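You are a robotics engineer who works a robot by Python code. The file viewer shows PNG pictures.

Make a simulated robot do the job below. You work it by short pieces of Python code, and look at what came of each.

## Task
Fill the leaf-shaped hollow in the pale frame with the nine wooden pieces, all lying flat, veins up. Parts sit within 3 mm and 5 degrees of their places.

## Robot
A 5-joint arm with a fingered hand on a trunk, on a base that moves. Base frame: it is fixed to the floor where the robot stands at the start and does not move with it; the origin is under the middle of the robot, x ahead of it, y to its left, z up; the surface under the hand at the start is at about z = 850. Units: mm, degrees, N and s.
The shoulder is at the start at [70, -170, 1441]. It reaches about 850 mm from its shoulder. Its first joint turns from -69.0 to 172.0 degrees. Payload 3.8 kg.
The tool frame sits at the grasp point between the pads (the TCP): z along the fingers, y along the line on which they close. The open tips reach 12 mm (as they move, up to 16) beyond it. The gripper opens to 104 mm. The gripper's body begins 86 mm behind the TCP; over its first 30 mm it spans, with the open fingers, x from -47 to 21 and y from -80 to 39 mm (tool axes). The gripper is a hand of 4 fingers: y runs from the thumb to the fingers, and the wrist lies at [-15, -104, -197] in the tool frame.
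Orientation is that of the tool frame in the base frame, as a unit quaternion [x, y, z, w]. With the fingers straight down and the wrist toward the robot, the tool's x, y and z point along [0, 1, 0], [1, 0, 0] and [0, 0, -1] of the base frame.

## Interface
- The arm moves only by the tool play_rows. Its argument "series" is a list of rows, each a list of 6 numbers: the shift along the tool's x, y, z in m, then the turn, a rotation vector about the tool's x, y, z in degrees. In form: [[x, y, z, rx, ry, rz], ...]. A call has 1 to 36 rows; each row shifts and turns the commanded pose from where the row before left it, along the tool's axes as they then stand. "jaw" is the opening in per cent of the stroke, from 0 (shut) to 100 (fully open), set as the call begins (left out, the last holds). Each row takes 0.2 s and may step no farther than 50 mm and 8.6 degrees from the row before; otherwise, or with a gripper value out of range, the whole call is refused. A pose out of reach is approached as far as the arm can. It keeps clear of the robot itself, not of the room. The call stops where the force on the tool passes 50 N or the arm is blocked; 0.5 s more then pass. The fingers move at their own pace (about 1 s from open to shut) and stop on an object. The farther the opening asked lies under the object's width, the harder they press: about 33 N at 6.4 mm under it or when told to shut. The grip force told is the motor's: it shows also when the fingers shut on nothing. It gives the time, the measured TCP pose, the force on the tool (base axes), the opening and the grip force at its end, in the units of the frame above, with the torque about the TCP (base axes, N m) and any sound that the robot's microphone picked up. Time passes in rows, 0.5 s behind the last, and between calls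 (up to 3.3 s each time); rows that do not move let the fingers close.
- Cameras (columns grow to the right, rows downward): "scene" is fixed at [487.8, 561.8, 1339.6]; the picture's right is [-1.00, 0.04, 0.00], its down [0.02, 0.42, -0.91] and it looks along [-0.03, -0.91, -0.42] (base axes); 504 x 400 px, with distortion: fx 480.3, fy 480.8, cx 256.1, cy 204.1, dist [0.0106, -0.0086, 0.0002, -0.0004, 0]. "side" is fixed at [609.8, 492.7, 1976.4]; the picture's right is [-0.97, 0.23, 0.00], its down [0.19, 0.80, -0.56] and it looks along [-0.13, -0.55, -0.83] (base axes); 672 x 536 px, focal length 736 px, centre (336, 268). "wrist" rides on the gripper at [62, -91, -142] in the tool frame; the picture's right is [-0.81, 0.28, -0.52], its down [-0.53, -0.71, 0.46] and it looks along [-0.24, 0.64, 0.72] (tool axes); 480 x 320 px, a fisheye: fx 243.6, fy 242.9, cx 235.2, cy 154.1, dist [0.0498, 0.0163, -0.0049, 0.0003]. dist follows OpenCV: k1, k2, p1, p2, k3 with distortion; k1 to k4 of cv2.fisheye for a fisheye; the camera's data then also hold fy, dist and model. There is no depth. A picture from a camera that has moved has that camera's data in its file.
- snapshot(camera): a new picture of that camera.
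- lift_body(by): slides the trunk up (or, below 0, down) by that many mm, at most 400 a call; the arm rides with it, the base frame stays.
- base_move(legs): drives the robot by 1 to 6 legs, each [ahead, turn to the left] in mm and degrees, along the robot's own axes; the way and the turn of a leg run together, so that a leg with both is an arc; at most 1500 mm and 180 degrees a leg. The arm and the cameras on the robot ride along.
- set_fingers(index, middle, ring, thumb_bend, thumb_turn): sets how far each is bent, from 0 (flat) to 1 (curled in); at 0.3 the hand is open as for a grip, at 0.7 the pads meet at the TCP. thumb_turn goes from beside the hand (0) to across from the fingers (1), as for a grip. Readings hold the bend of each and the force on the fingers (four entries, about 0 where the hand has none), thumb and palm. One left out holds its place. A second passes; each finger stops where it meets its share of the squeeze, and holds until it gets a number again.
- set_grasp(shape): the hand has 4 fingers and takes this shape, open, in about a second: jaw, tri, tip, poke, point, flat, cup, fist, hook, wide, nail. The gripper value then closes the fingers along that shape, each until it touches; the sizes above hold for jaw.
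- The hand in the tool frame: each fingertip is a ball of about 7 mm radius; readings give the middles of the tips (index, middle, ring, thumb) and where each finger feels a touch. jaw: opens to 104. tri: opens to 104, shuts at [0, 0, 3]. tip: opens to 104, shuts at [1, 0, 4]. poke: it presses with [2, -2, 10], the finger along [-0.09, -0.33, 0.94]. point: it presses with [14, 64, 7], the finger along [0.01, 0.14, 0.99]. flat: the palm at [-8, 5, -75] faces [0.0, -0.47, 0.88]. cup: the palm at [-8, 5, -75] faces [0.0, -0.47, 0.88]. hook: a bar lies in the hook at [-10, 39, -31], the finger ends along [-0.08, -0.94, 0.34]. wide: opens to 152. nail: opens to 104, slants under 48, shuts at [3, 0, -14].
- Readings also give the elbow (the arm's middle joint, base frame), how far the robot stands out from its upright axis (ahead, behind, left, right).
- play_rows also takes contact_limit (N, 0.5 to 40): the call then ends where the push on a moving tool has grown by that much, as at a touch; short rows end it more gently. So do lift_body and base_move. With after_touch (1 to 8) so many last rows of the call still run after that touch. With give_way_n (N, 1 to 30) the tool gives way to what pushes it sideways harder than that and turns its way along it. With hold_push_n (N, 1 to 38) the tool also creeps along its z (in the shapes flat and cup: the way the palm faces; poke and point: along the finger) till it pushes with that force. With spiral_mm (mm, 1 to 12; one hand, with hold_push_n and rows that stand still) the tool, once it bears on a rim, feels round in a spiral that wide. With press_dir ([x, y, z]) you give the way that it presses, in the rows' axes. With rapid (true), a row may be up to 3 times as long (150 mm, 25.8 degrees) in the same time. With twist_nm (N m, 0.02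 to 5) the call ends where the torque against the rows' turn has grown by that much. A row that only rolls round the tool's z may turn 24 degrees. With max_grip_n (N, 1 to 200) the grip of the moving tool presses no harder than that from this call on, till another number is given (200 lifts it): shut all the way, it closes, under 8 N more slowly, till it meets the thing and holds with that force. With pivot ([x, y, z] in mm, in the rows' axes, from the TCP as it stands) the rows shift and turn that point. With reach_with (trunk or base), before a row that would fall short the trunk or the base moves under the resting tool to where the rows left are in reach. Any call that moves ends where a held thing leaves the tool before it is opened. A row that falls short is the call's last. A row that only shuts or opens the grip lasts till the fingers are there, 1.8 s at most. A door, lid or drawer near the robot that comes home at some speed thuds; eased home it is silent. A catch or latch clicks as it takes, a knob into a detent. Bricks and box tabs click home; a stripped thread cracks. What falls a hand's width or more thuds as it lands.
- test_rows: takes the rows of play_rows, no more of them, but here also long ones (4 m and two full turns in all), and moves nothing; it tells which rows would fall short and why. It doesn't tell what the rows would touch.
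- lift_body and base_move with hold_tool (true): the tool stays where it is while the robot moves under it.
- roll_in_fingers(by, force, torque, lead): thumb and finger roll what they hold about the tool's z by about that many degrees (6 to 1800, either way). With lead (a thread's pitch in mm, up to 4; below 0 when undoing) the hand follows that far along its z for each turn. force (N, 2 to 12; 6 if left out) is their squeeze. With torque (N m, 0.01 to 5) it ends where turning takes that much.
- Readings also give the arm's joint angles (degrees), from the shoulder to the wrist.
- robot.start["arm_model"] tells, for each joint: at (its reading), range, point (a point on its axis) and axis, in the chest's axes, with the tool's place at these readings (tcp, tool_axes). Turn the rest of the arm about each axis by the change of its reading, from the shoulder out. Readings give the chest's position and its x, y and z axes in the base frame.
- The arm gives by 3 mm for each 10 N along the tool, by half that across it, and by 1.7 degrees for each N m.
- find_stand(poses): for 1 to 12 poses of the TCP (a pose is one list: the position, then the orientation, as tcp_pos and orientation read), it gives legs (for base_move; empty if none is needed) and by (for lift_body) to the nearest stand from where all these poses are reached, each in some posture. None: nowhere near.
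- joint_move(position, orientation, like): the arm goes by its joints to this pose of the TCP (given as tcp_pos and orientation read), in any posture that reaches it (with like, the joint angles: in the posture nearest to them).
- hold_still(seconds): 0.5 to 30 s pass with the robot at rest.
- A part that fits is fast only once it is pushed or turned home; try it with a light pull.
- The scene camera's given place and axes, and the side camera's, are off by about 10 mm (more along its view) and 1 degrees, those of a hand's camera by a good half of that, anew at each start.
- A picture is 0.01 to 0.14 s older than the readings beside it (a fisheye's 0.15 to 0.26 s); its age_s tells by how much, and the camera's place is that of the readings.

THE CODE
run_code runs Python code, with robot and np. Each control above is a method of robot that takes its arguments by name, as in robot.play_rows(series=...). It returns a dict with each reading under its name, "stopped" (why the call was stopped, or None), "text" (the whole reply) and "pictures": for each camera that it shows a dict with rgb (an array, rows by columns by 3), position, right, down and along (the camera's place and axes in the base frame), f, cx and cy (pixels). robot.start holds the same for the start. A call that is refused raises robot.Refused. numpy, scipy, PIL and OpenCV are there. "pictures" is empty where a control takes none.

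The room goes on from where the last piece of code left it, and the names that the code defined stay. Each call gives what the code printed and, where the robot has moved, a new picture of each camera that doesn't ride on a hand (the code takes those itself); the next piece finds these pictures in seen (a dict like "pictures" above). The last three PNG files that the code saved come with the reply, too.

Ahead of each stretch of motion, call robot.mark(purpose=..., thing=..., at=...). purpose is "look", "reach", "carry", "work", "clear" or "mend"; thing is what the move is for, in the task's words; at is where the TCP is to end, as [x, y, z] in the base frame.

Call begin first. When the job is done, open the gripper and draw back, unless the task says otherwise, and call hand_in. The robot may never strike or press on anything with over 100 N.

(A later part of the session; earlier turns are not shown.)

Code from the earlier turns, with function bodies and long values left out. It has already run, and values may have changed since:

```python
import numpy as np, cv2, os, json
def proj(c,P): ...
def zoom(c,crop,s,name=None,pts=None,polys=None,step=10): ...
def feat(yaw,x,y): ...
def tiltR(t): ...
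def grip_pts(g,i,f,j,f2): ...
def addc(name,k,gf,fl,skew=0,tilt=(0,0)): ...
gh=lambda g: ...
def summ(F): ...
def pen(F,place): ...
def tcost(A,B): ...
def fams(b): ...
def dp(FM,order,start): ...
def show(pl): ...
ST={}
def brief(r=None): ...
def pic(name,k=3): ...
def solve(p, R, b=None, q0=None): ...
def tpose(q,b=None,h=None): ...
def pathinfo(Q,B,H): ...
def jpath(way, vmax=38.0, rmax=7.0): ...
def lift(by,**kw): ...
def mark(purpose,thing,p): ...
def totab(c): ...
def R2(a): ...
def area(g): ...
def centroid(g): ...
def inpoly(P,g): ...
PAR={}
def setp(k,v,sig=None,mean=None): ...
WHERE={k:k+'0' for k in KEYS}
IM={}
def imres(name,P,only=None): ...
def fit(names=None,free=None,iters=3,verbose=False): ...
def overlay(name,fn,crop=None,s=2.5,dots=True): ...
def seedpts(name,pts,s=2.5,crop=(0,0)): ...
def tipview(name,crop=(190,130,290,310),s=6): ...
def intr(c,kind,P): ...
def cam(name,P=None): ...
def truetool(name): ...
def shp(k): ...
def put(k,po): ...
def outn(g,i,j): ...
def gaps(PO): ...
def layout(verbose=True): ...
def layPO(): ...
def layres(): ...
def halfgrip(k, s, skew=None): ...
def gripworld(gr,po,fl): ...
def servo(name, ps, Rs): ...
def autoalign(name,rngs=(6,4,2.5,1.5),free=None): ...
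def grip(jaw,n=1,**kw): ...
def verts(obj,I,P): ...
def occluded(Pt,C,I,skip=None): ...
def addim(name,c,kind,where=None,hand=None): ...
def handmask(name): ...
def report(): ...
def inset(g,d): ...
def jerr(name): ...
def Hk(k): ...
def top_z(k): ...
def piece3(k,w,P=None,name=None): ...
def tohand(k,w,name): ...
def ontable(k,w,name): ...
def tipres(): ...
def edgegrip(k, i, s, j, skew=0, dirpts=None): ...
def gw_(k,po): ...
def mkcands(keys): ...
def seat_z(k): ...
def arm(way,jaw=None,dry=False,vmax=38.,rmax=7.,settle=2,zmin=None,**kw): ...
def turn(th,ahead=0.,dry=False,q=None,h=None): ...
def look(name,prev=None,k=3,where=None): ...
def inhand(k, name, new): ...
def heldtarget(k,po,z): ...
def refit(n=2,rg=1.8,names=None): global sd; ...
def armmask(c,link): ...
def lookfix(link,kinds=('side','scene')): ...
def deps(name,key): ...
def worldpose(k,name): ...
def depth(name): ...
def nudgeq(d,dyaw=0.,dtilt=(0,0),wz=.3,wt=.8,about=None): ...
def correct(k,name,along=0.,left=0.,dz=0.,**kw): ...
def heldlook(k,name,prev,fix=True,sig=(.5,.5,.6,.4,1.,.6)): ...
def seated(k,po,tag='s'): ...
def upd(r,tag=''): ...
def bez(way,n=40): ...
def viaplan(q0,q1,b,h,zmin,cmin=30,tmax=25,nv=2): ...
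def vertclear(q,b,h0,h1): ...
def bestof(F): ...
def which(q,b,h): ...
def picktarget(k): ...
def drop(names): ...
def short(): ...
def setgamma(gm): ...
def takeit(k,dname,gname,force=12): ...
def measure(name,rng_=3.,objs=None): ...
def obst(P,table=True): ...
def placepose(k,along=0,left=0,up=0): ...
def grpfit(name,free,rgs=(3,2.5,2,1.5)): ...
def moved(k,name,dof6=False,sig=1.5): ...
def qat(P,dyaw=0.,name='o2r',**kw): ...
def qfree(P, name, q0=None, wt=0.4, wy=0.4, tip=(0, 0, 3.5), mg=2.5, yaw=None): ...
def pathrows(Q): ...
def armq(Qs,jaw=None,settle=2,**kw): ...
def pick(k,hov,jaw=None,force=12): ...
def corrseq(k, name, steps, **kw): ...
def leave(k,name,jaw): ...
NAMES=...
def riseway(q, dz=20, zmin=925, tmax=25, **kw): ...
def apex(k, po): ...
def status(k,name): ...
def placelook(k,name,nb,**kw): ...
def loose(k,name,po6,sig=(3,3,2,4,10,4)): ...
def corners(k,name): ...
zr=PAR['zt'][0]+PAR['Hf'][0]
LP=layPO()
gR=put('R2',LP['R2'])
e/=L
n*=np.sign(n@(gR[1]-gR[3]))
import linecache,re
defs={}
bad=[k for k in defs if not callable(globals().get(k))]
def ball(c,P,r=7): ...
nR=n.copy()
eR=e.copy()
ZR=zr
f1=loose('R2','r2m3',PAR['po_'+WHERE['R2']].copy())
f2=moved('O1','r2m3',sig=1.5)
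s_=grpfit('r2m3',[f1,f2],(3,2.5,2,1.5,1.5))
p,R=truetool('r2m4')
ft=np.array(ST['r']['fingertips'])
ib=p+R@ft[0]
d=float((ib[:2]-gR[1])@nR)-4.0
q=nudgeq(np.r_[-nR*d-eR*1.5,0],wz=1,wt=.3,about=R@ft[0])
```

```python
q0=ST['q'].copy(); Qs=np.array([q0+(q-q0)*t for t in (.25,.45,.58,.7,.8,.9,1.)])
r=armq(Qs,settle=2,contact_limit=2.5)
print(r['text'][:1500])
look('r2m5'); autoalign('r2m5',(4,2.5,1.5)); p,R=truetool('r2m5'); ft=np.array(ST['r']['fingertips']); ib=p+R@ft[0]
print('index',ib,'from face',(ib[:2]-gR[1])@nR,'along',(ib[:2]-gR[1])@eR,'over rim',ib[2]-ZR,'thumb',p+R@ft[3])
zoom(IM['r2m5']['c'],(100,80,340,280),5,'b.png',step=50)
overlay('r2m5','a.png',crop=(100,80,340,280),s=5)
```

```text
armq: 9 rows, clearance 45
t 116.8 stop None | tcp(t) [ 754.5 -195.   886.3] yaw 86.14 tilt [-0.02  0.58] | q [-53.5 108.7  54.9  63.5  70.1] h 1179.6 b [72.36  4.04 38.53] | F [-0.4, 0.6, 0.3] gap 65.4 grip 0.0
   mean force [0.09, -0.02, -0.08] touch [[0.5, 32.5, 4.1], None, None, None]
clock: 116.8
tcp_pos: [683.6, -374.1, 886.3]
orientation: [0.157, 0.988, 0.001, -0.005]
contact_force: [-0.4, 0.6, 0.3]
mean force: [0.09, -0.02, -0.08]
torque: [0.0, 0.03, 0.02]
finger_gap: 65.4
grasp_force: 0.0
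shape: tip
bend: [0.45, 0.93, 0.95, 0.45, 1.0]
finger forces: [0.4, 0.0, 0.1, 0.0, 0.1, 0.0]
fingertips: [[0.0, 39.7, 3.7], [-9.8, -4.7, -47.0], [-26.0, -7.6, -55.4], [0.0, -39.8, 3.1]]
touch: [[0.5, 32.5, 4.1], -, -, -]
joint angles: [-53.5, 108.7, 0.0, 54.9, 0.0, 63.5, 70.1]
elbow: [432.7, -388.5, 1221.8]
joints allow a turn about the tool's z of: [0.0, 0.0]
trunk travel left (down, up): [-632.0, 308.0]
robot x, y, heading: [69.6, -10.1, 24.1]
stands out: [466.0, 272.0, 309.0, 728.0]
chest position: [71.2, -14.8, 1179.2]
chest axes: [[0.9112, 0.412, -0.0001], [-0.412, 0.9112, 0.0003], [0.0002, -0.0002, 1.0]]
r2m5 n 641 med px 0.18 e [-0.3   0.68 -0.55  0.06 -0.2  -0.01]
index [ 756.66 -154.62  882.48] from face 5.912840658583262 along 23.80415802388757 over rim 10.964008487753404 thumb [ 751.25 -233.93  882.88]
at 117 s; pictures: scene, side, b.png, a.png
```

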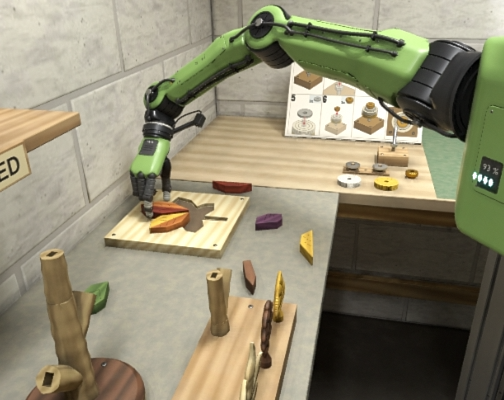

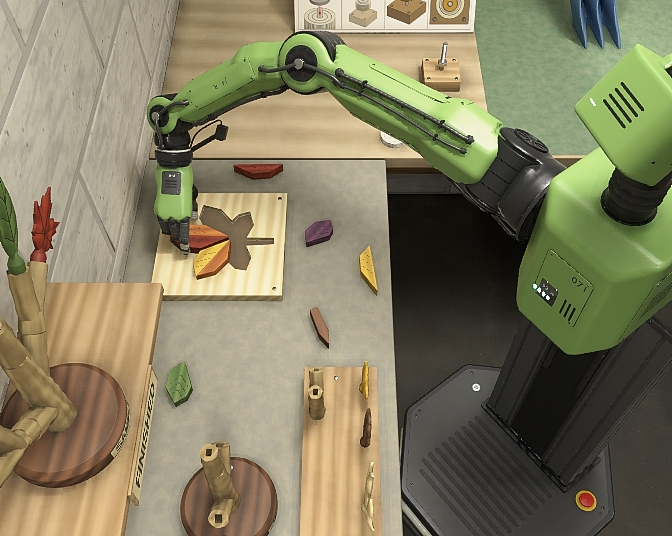

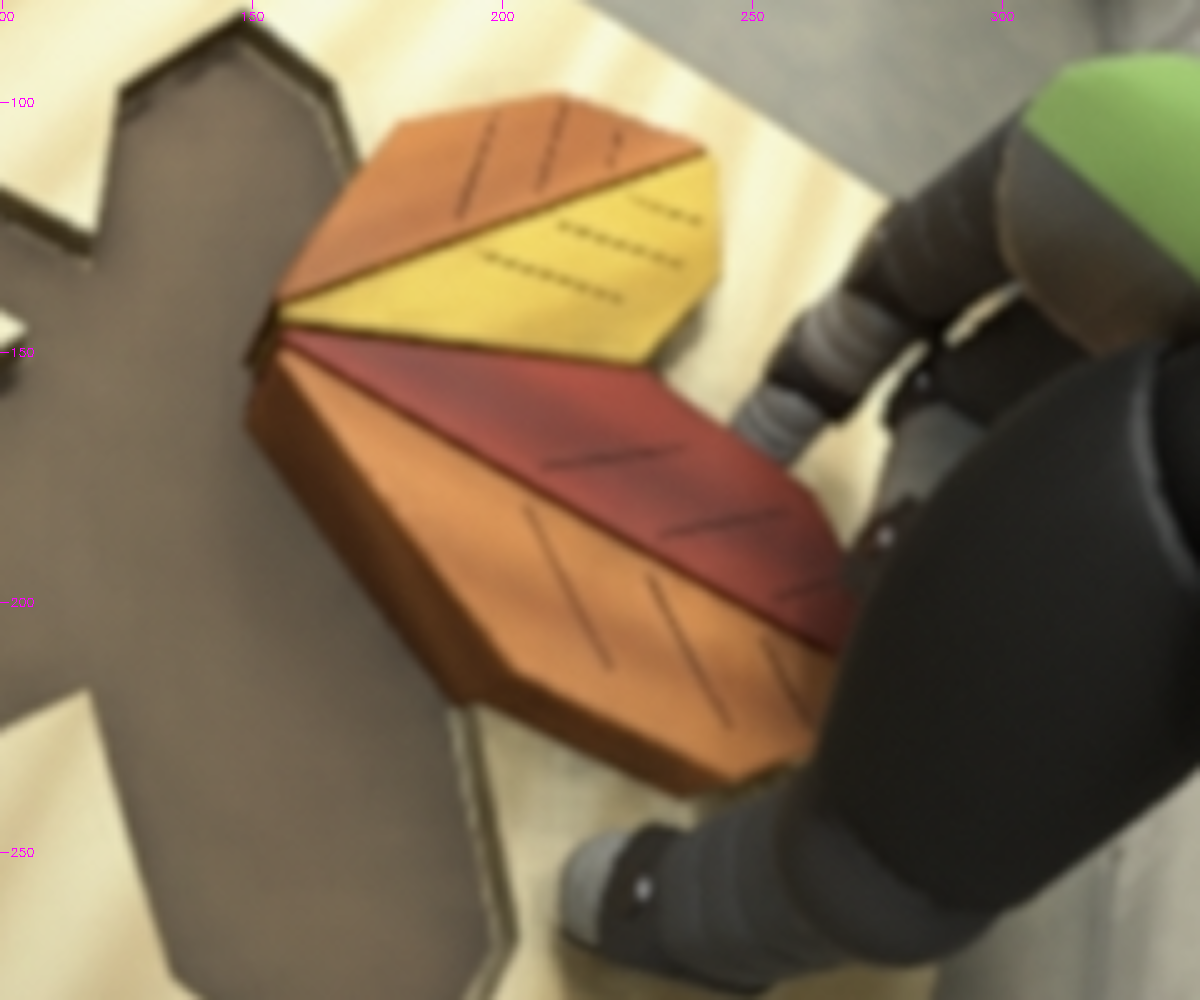

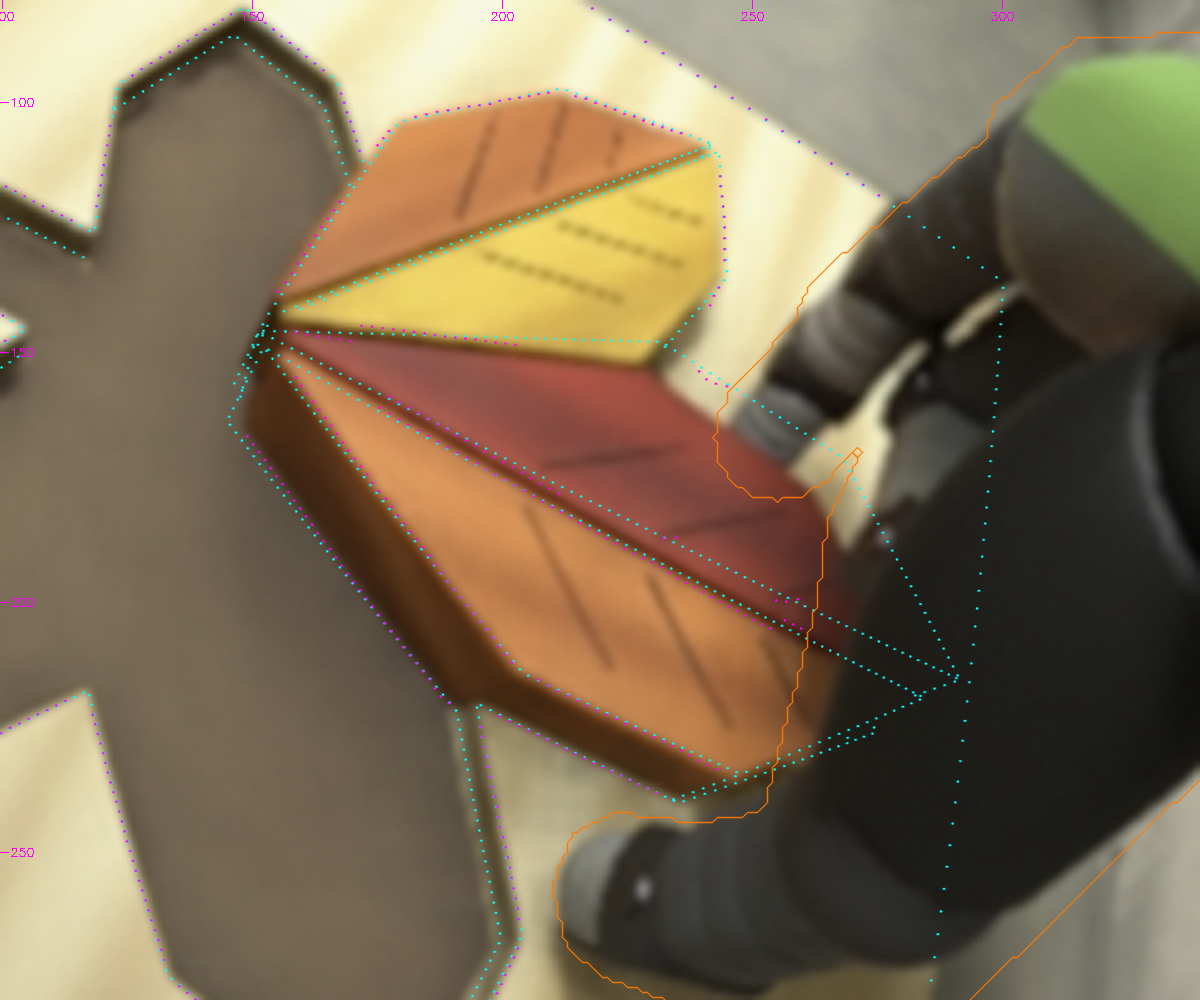

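```python
lookfix('r2m5')
f1=loose('R2','r2m5',np.r_[LP['R2']+[0,-1.2,0],0,0,0],(2,2,2,3,5,3)); f2=loose('O1','r2m5',np.r_[LP['O1']+[0,-.5,.8],0,0,0],(2,2,2,1,3,1))
s_=grpfit('r2m5',[f1,f2],(3,2.5,2,1.5,1.5))
print(PAR[f1],s_[f1],PAR[f2],s_[f2])
corners('R2','r2m5'); corners('O1','r2m5'); status('R2','r2m5'); status('O1','r2m5')
overlay('r2m5','a.png',crop=(100,80,340,280),s=5)
overlay('r2m5_side','b.png',crop=(150,190,290,300),s=8)
overlay('r2m5_scene','c.png',crop=(120,180,240,250),s=9)
```

```text
[ 739.12 -176.76   -1.04   -0.87    0.85   -0.45] [0.52 0.17 0.65 0.16 0.74 0.51] [ 739.58 -198.6    -1.92   -0.43   -0.09   -0.06] [0.24 0.11 0.24 0.19 0.36 0.34]
R2 top (along,left,z) [[-1.5, -2.4, 15.1], [-2.0, -1.6, 16.0], [-2.0, -1.1, 16.2], [-1.6, -0.6, 16.0]] 
   bottom [[-1.4, -2.0, -8.7], [-1.8, -1.2, -7.8], [-1.8, -0.7, -7.6], [-1.4, -0.3, -7.8]]
O1 top (along,left,z) [[-0.5, -0.9, 14.7], [-0.3, -0.6, 14.8], [-0.3, -0.4, 14.9], [-0.5, -0.2, 14.9]] 
   bottom [[-0.4, -0.9, -7.7], [-0.3, -0.6, -7.6], [-0.3, -0.4, -7.6], [-0.4, -0.3, -7.6]]
R2 off place: along -1.59 left -1.17 turn 0.89 | underside over rim [-8.7 -7.8 -7.6 -7.8]
   wall {1: [2.2, 1.8], 2: [2.6, 2.1]} neighbours {('O1', 'R2'): [0.2, 1.3], ('R2', 'Y1'): [3.7, 2.1]}
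   apex 2.2
O1 off place: along -0.39 left -0.56 turn 0.34 | underside over rim [-7.7 -7.6 -7.6 -7.6]
   wall {1: [0.3, 0.6], 2: [0.6, 0.9]} neighbours {('O1', 'R2'): [-0.1, 1.1]}
   apex 2.8
at 117 s; pictures: a.png, b.png, c.png
```

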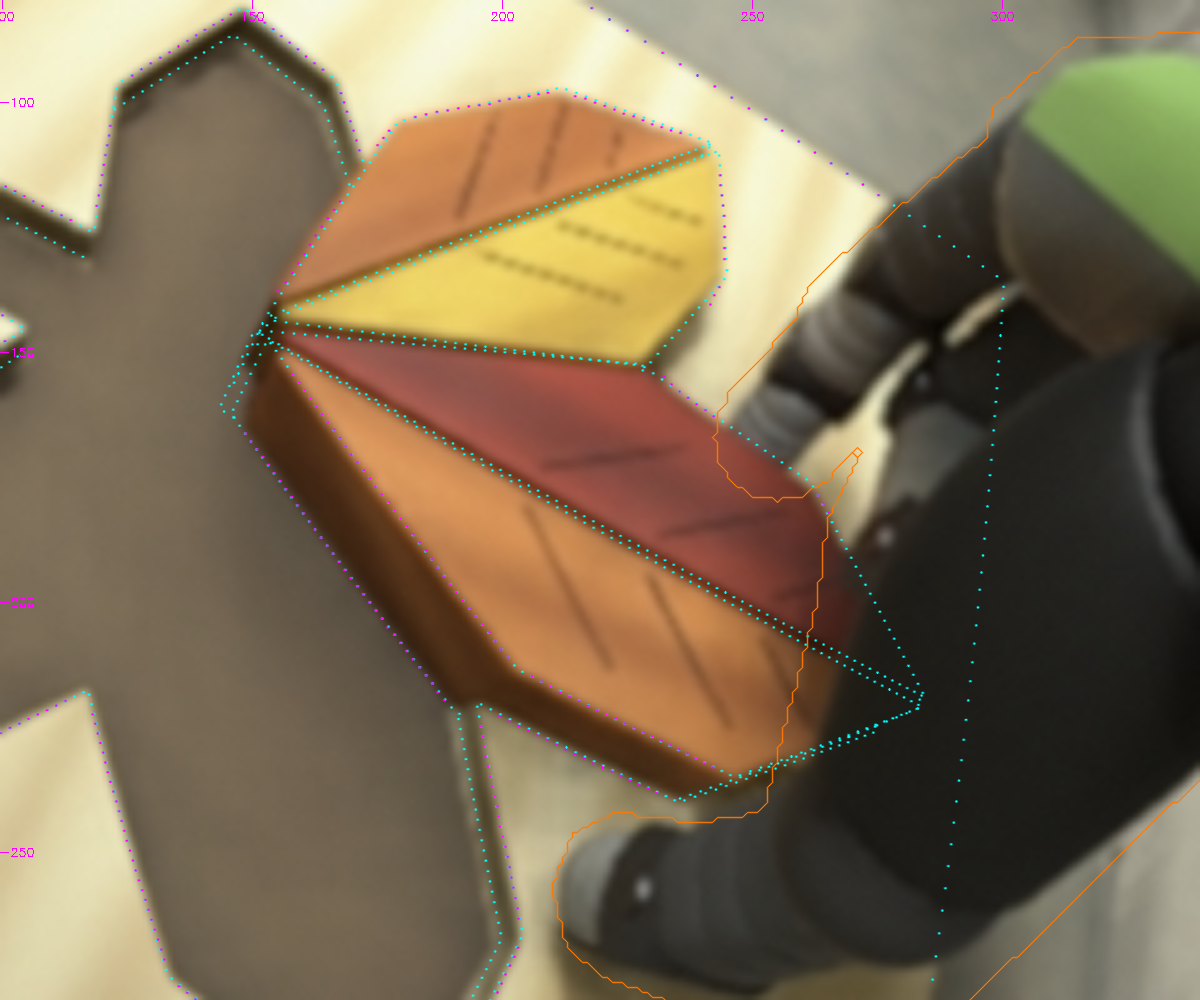

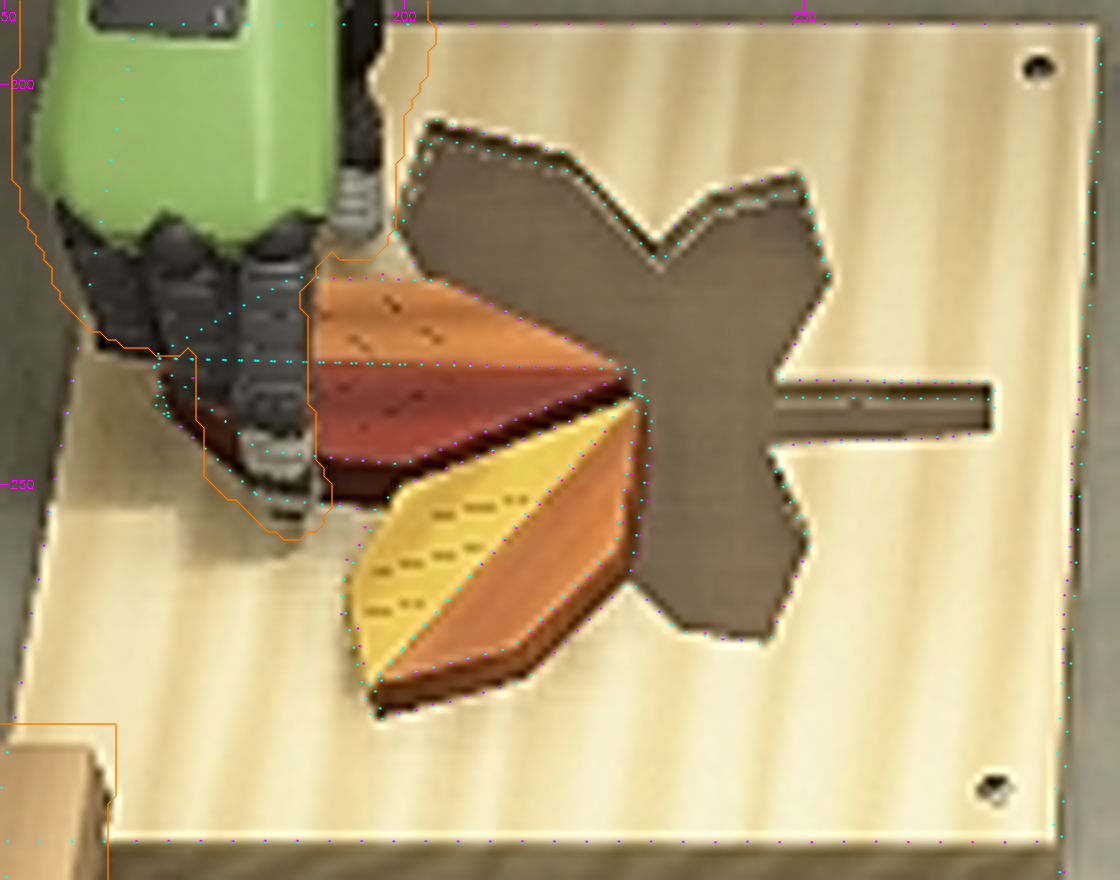

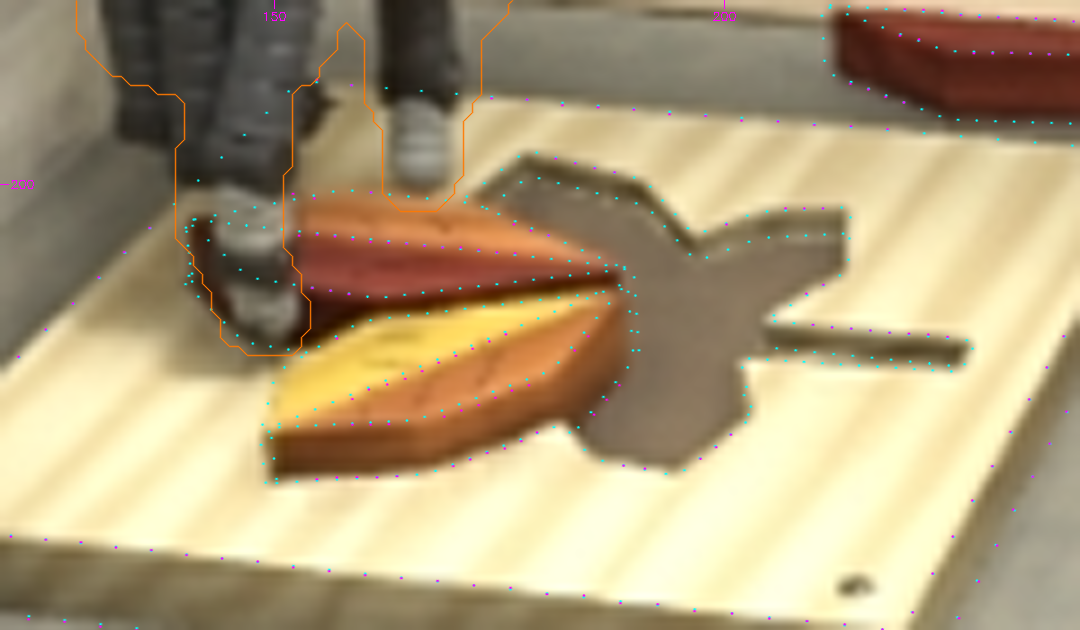

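```python
am=R2(LP['R2'][2])@[1,0]; lm=R2(LP['R2'][2])@[0,1]
p,R=truetool('r2m5'); ft=np.array(ST['r']['fingertips'])
q=nudgeq(np.r_[am*3.0-lm*.3,0],wz=1,wt=.3,about=R@ft[0])
mark('mend',NAMES['R2'],p+np.r_[am*3,0])
q0=ST['q'].copy(); r=armq(np.array([q0+(q-q0)*t for t in (.35,.7,1.)]),settle=2,contact_limit=2.5); print(r['finger forces'],r['fingertips'])
look('r2m6'); autoalign('r2m6',(4,2.5,1.5)); p,R=truetool('r2m6'); ft=np.array(ST['r']['fingertips']); ib=p+R@ft[0]
print('index',ib,'from face',(ib[:2]-gR[1])@nR,'along',(ib[:2]-gR[1])@eR,'over rim',ib[2]-ZR)
lookfix('r2m6'); f1=moved('R2','r2m6'); f2=moved('O1','r2m6')
s_=grpfit('r2m6',[f1,f2],(3,2.5,2,1.5,1.5)); print(s_[f1],s_[f2]); status('R2','r2m6'); status('O1','r2m6')
overlay('r2m6','a.png',crop=(100,80,340,280),s=5)
zoom(IM['r2m6']['c'],(100,80,340,280),5,'b.png',step=50)
```

```text
nudge [ 2.95 -0.37  0.31] [-0.48 -0.54 -0.  ] dq [-0.15  0.29 -0.15 -0.48 -0.15]
armq: 5 rows, clearance 45
t 118.1 stop None | tcp(t) [ 756.3 -195.   886.3] yaw 85.90 tilt [-0.13 -0.09] | q [-53.3 108.6  54.9  63.1  69.8] h 1179.6 b [72.36  4.04 38.53] | F [-0.2, 1.1, -0.2] gap 65.4 grip 0.0
   mean force [0.03, 1.04, -0.19] touch [[0.0, 32.4, 4.5], None, None, None]
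[0.7, 0.0, 0.0, 0.0, 0.0, 0.0] [[0.0, 39.7, 3.7], [-9.8, -4.7, -47.0], [-26.0, -7.6, -55.4], [0.0, -39.8, 3.1]]
r2m6 n 555 med px 0.13 e [-0.03  0.46 -0.08  0.11 -0.02  0.11]
index [ 759.15 -155.12  882.93] from face 5.714114198507652 along 26.336953191026467 over rim 11.413559578991794
[0.23 0.1  0.2  0.   0.   0.  ] [0.24 0.07 0.15 0.   0.   0.  ]
R2 off place: along -1.95 left -1.29 turn -0.64 | underside over rim [-7.2 -7.2 -7.2 -7.2]
   wall {1: [2.1, 2.5], 2: [3.1, 3.7]} neighbours {('O1', 'R2'): [1.6, 0.0], ('R2', 'Y1'): [2.1, 2.1]}
   apex 1.4
O1 off place: along -0.40 left -0.61 turn 0.21 | underside over rim [-7.2 -7.2 -7.2 -7.2]
   wall {1: [0.3, 0.5], 2: [0.5, 0.7]} neighbours {('O1', 'R2'): [1.6, 0.0]}
   apex 2.9
at 118 s; pictures: scene, side, a.png, b.png
```

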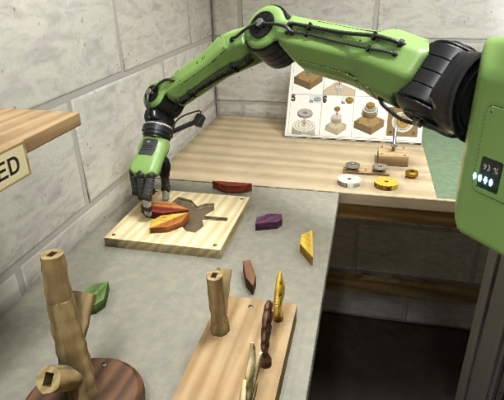

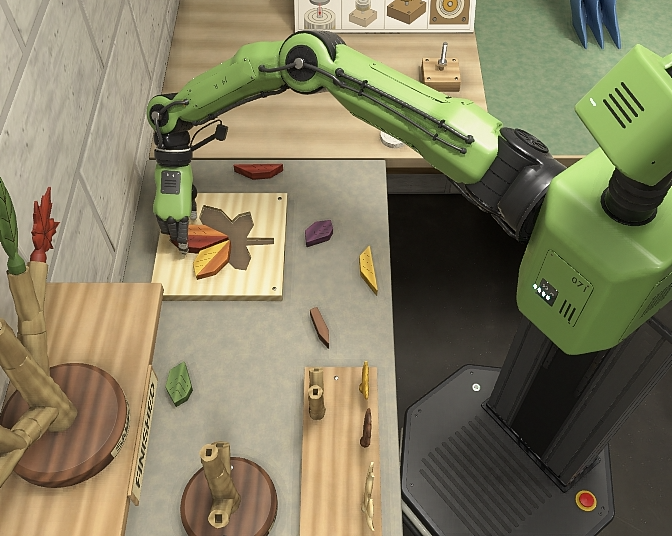

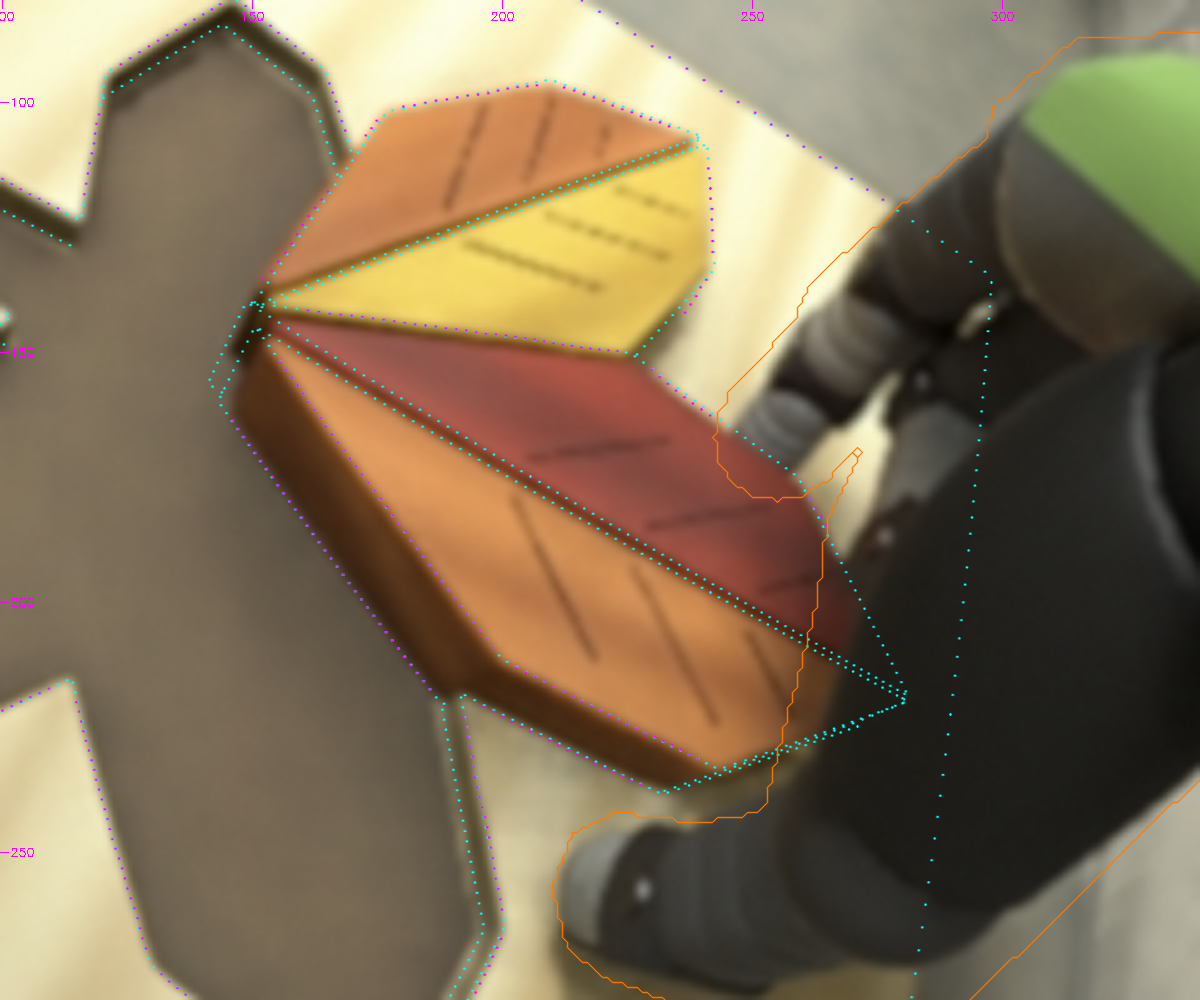

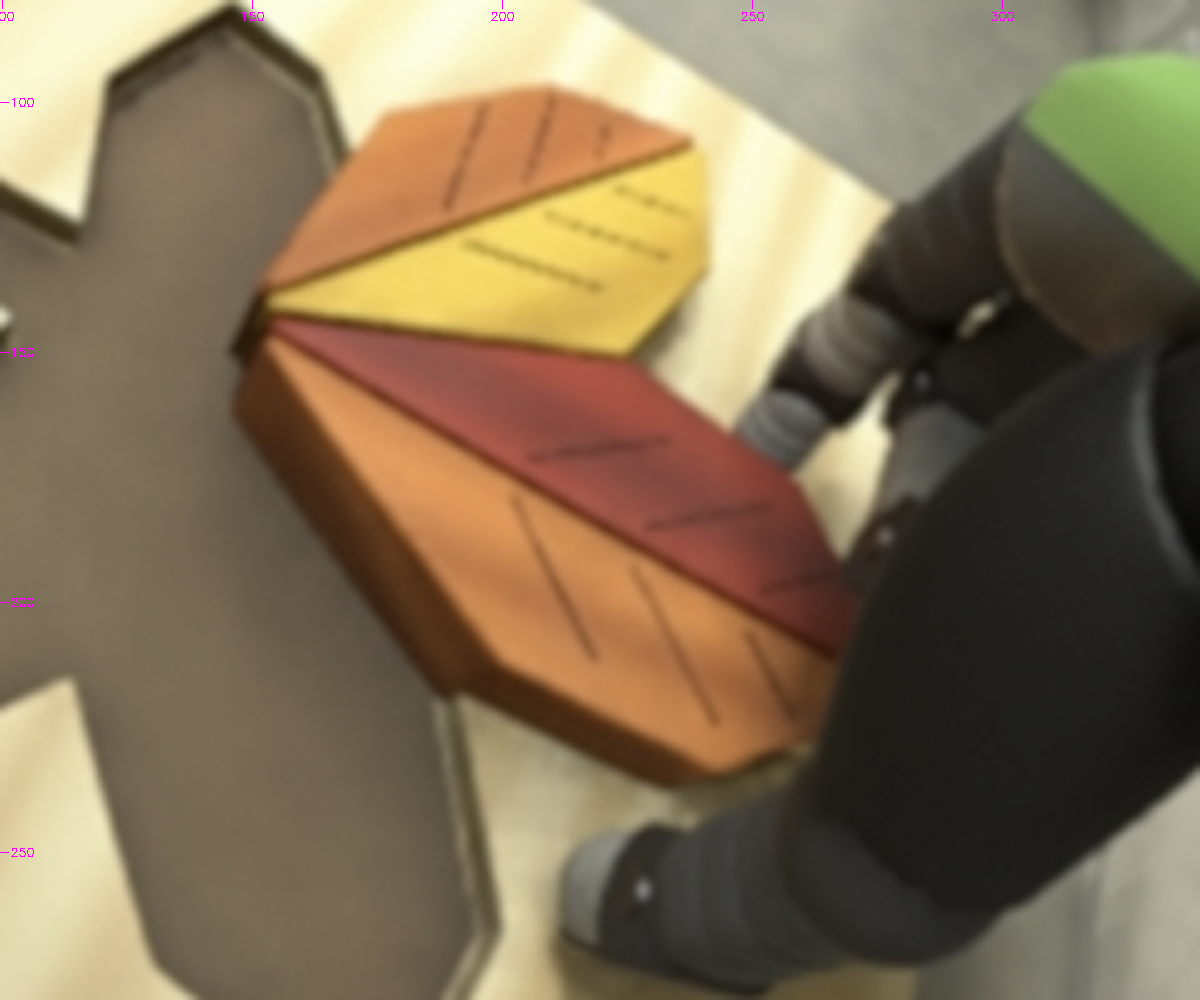

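```python
p,R=truetool('r2m6'); ft=np.array(ST['r']['fingertips'])
q=nudgeq(np.r_[am*3.2+lm*.1,0],wz=1,wt=.3,about=R@ft[0])
mark('mend',NAMES['R2'],p+np.r_[am*3.2,0])
q0=ST['q'].copy(); r=armq(np.array([q0+(q-q0)*t for t in (.35,.7,1.)]),settle=2,contact_limit=2.5); print(r['finger forces'],r['fingertips'])
look('r2m7'); autoalign('r2m7',(4,2.5,1.5)); p,R=truetool('r2m7'); ft=np.array(ST['r']['fingertips']); ib=p+R@ft[0]
print('index',ib,'from face',(ib[:2]-gR[1])@nR,'along',(ib[:2]-gR[1])@eR,'over rim',ib[2]-ZR)
lookfix('r2m7'); f1=moved('R2','r2m7'); f2=moved('O1','r2m7')
s_=grpfit('r2m7',[f1,f2],(3,2.5,2,1.5,1.5)); print(s_[f1],s_[f2]); status('R2','r2m7'); status('O1','r2m7')
overlay('r2m7','a.png',crop=(100,80,340,280),s=5)
zoom(IM['r2m7']['c'],(100,80,340,280),5,'b.png',step=50)
```

```text
nudge [3.16 0.03 0.33] [-0.52 -0.58 -0.  ] dq [-0.15  0.34 -0.1  -0.57 -0.13]
armq: 5 rows, clearance 43
t 119.4 stop None | tcp(t) [ 759.1 -195.4  887.1] yaw 85.90 tilt [ 0.51 -0.43] | q [-53.6 109.1  54.8  62.4  70. ] h 1179.6 b [72.36  4.04 38.53] | F [-0.3, -0.1, 0.3] gap 64.2 grip 0.1
   mean force [-0.21, 0.65, -0.14] touch [[-0.4, 31.8, 4.0], None, None, None]
[0.6, 0.1, 0.1, 0.1, 0.0, 0.0] [[-0.1, 38.1, 4.2], [-9.8, -4.7, -47.0], [-26.0, -7.6, -55.4], [0.0, -39.8, 3.1]]
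r2m7 n 593 med px 0.10 e [-0.82  0.77 -0.52  0.14  0.02  0.07]
index [ 761.35 -156.47  881.81] from face 4.6329975112244295 along 28.685071881623575 over rim 10.289881770517695
[0.22 0.1  0.19 0.   0.   0.  ] [0.23 0.07 0.15 0.   0.   0.  ]
R2 off place: along -1.92 left -1.23 turn -0.59 | underside over rim [-7.2 -7.2 -7.2 -7.2]
   wall {1: [2.0, 2.4], 2: [3.0, 3.6]} neighbours {('O1', 'R2'): [1.7, 0.1], ('R2', 'Y1'): [2.1, 2.1]}
   apex 1.5
O1 off place: along -0.34 left -0.65 turn 0.29 | underside over rim [-7.2 -7.2 -7.2 -7.2]
   wall {1: [0.3, 0.5], 2: [0.5, 0.7]} neighbours {('O1', 'R2'): [1.7, 0.1]}
   apex 2.9
at 119 s; pictures: scene, side, a.png, b.png
```

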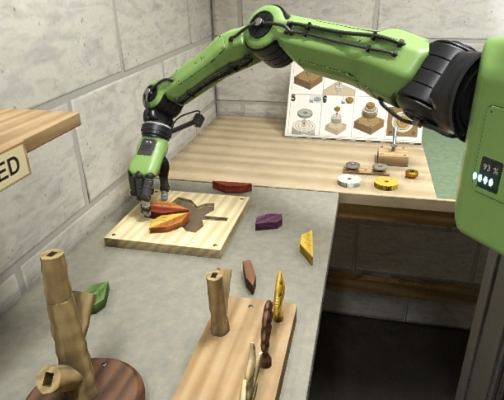

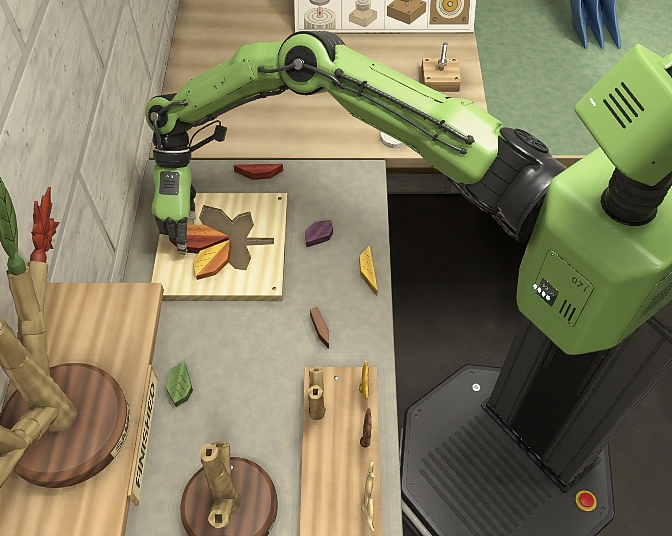

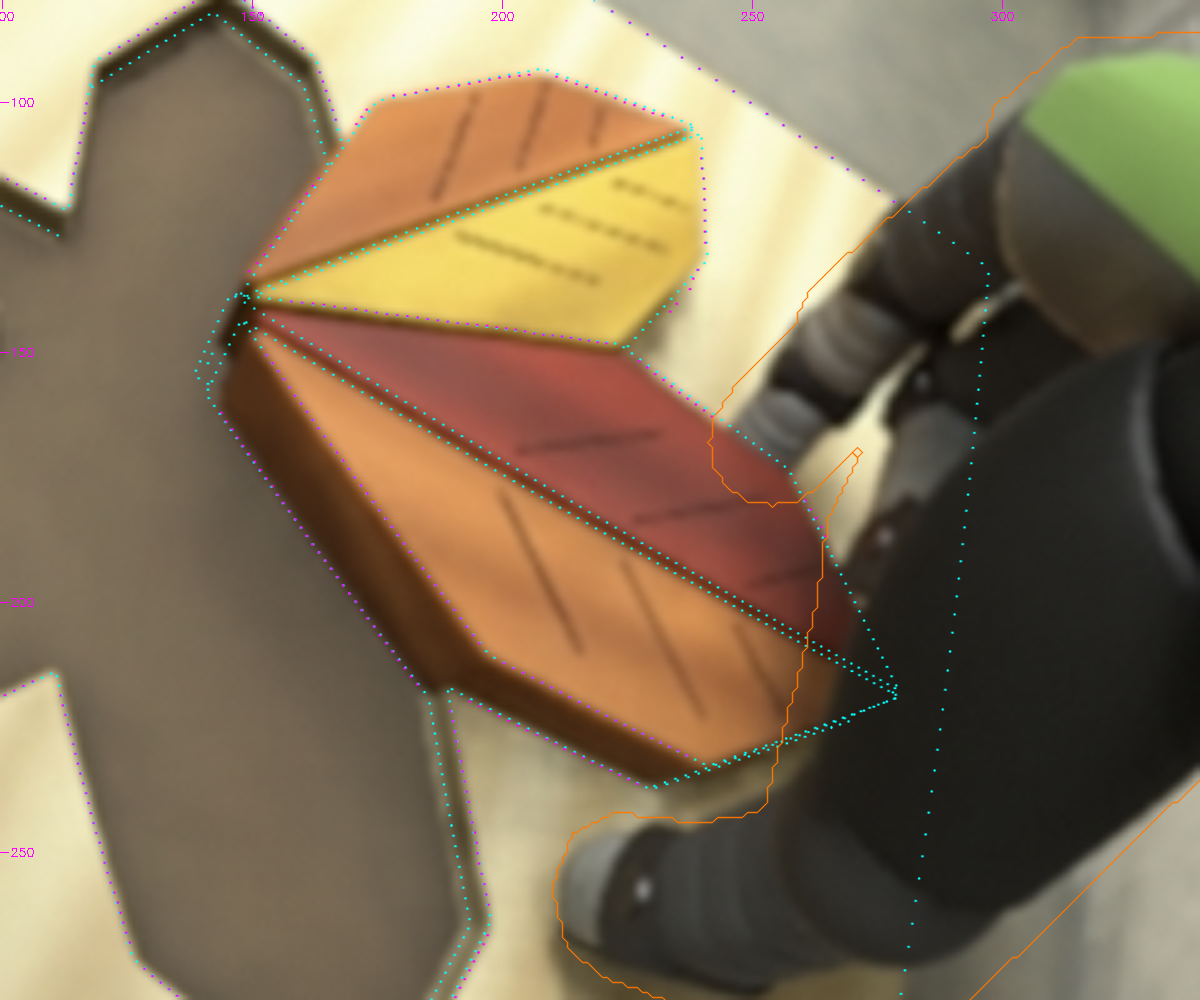

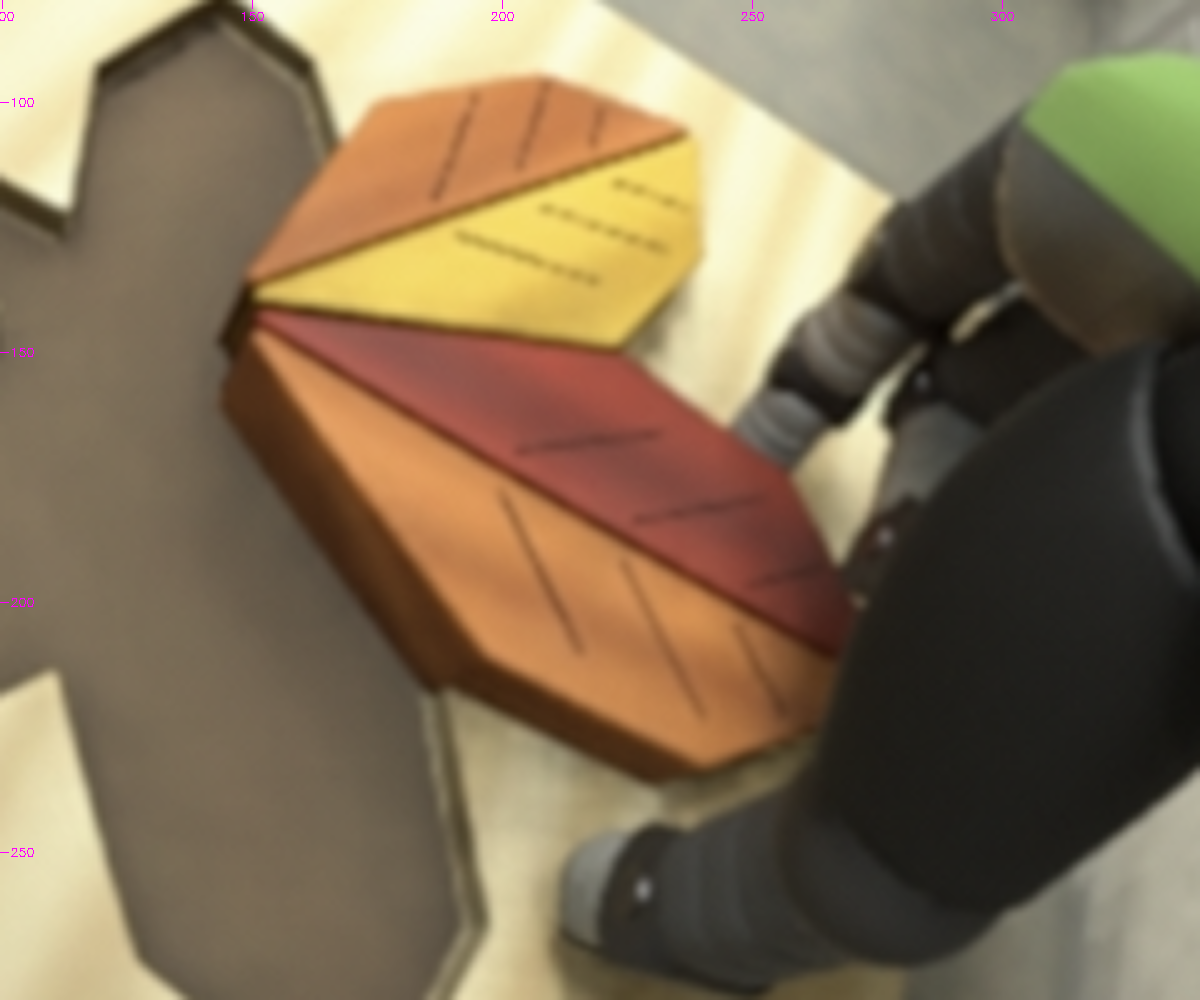

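```python
p,R=truetool('r2m7')
q1=nudgeq(np.r_[lm*4,1.5],wz=1,wt=.3); q2=nudgeq(np.r_[lm*5-am*4,14],wz=1,wt=.3); q3=nudgeq(np.r_[lm*2-am*25,38],wz=1,wt=.3)
mark('clear',NAMES['R2'],p+np.r_[lm*2-am*25,38])
r=armq(np.array([q1,q2,(q2+q3)/2,q3]),settle=3)
look('r2r'); autoalign('r2r',(4,2.5,1.5)); lookfix('r2r'); fs=[moved(k,'r2r') for k in ('R2','O1','Y1','O2')]
s_=grpfit('r2r',fs,(3,2.5,2,1.5,1.5))
for k in ('R2','O1','Y1','O2'): status(k,'r2r')
overlay('r2r','a.png',crop=(100,80,340,280),s=5)
zoom(IM['r2r']['c'],(100,80,340,280),5,'b.png',step=50)
overlay('r2r_side','c.png',crop=(150,190,290,300),s=8)
```

```text
nudge [0.14 4.   1.5 ] [0.13 0.16 0.  ] dq [ 0.24  0.29  0.42 -0.17  0.46]
nudge [-3.82  5.13 14.  ] [1.63 2.16 0.01] dq [ 1.15  0.27 -1.    3.59  2.09]
nudge [-24.89   2.84  37.99] [5.87 8.75 0.05] dq [ 3.05 -0.94 -3.85 13.41  6.15]
armq: 7 rows, clearance 39
t 120.9 stop None | tcp(t) [ 735.9 -191.3  925.2] yaw 85.60 tilt [-4.78  8.45] | q [-50.5 108.1  50.8  75.8  76. ] h 1179.6 b [72.37  4.   38.53] | F [-0.4, 1.0, 0.4] gap 63.6 grip 0.1
   mean force [0.12, 0.22, 0.41] touch None
r2r n 451 med px 0.10 e [-0.15 -0.33 -0.11  0.13 -0.16 -0.09]
R2 off place: along -1.87 left -1.19 turn -0.25 | underside over rim [-7.2 -7.2 -7.2 -7.2]
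   wall {1: [2.0, 2.3], 2: [2.9, 3.2]} neighbours {('O1', 'R2'): [1.2, 0.3], ('R2', 'Y1'): [3.1, 1.7]}
   apex 1.7
O1 off place: along -0.63 left -0.47 turn 0.26 | underside over rim [-7.2 -7.2 -7.2 -7.2]
   wall {1: [0.4, 0.6], 2: [0.8, 1.0]} neighbours {('O1', 'R2'): [1.2, 0.3]}
   apex 2.9
Y1 off place: along 0.70 left -0.01 turn -1.67 | underside over rim [-7.2 -7.2 -7.2 -7.2]
   wall {1: [0.7, 0.0], 2: [0.1, -0.8]} neighbours {('Y1', 'O2'): [-0.2, 2.0], ('R2', 'Y1'): [3.1, 1.7]}
   apex 1.4
O2 off place: along 0.67 left -0.24 turn -0.42 | underside over rim [-7.2 -7.2 -7.2 -7.2]
   wall {1: [0.9, 0.9], 2: [0.5, 1.2]} neighbours {('Y1', 'O2'): [-0.2, 2.0]}
   apex 2.3
at 121 s; pictures: scene, side, a.png, b.png, c.png
```

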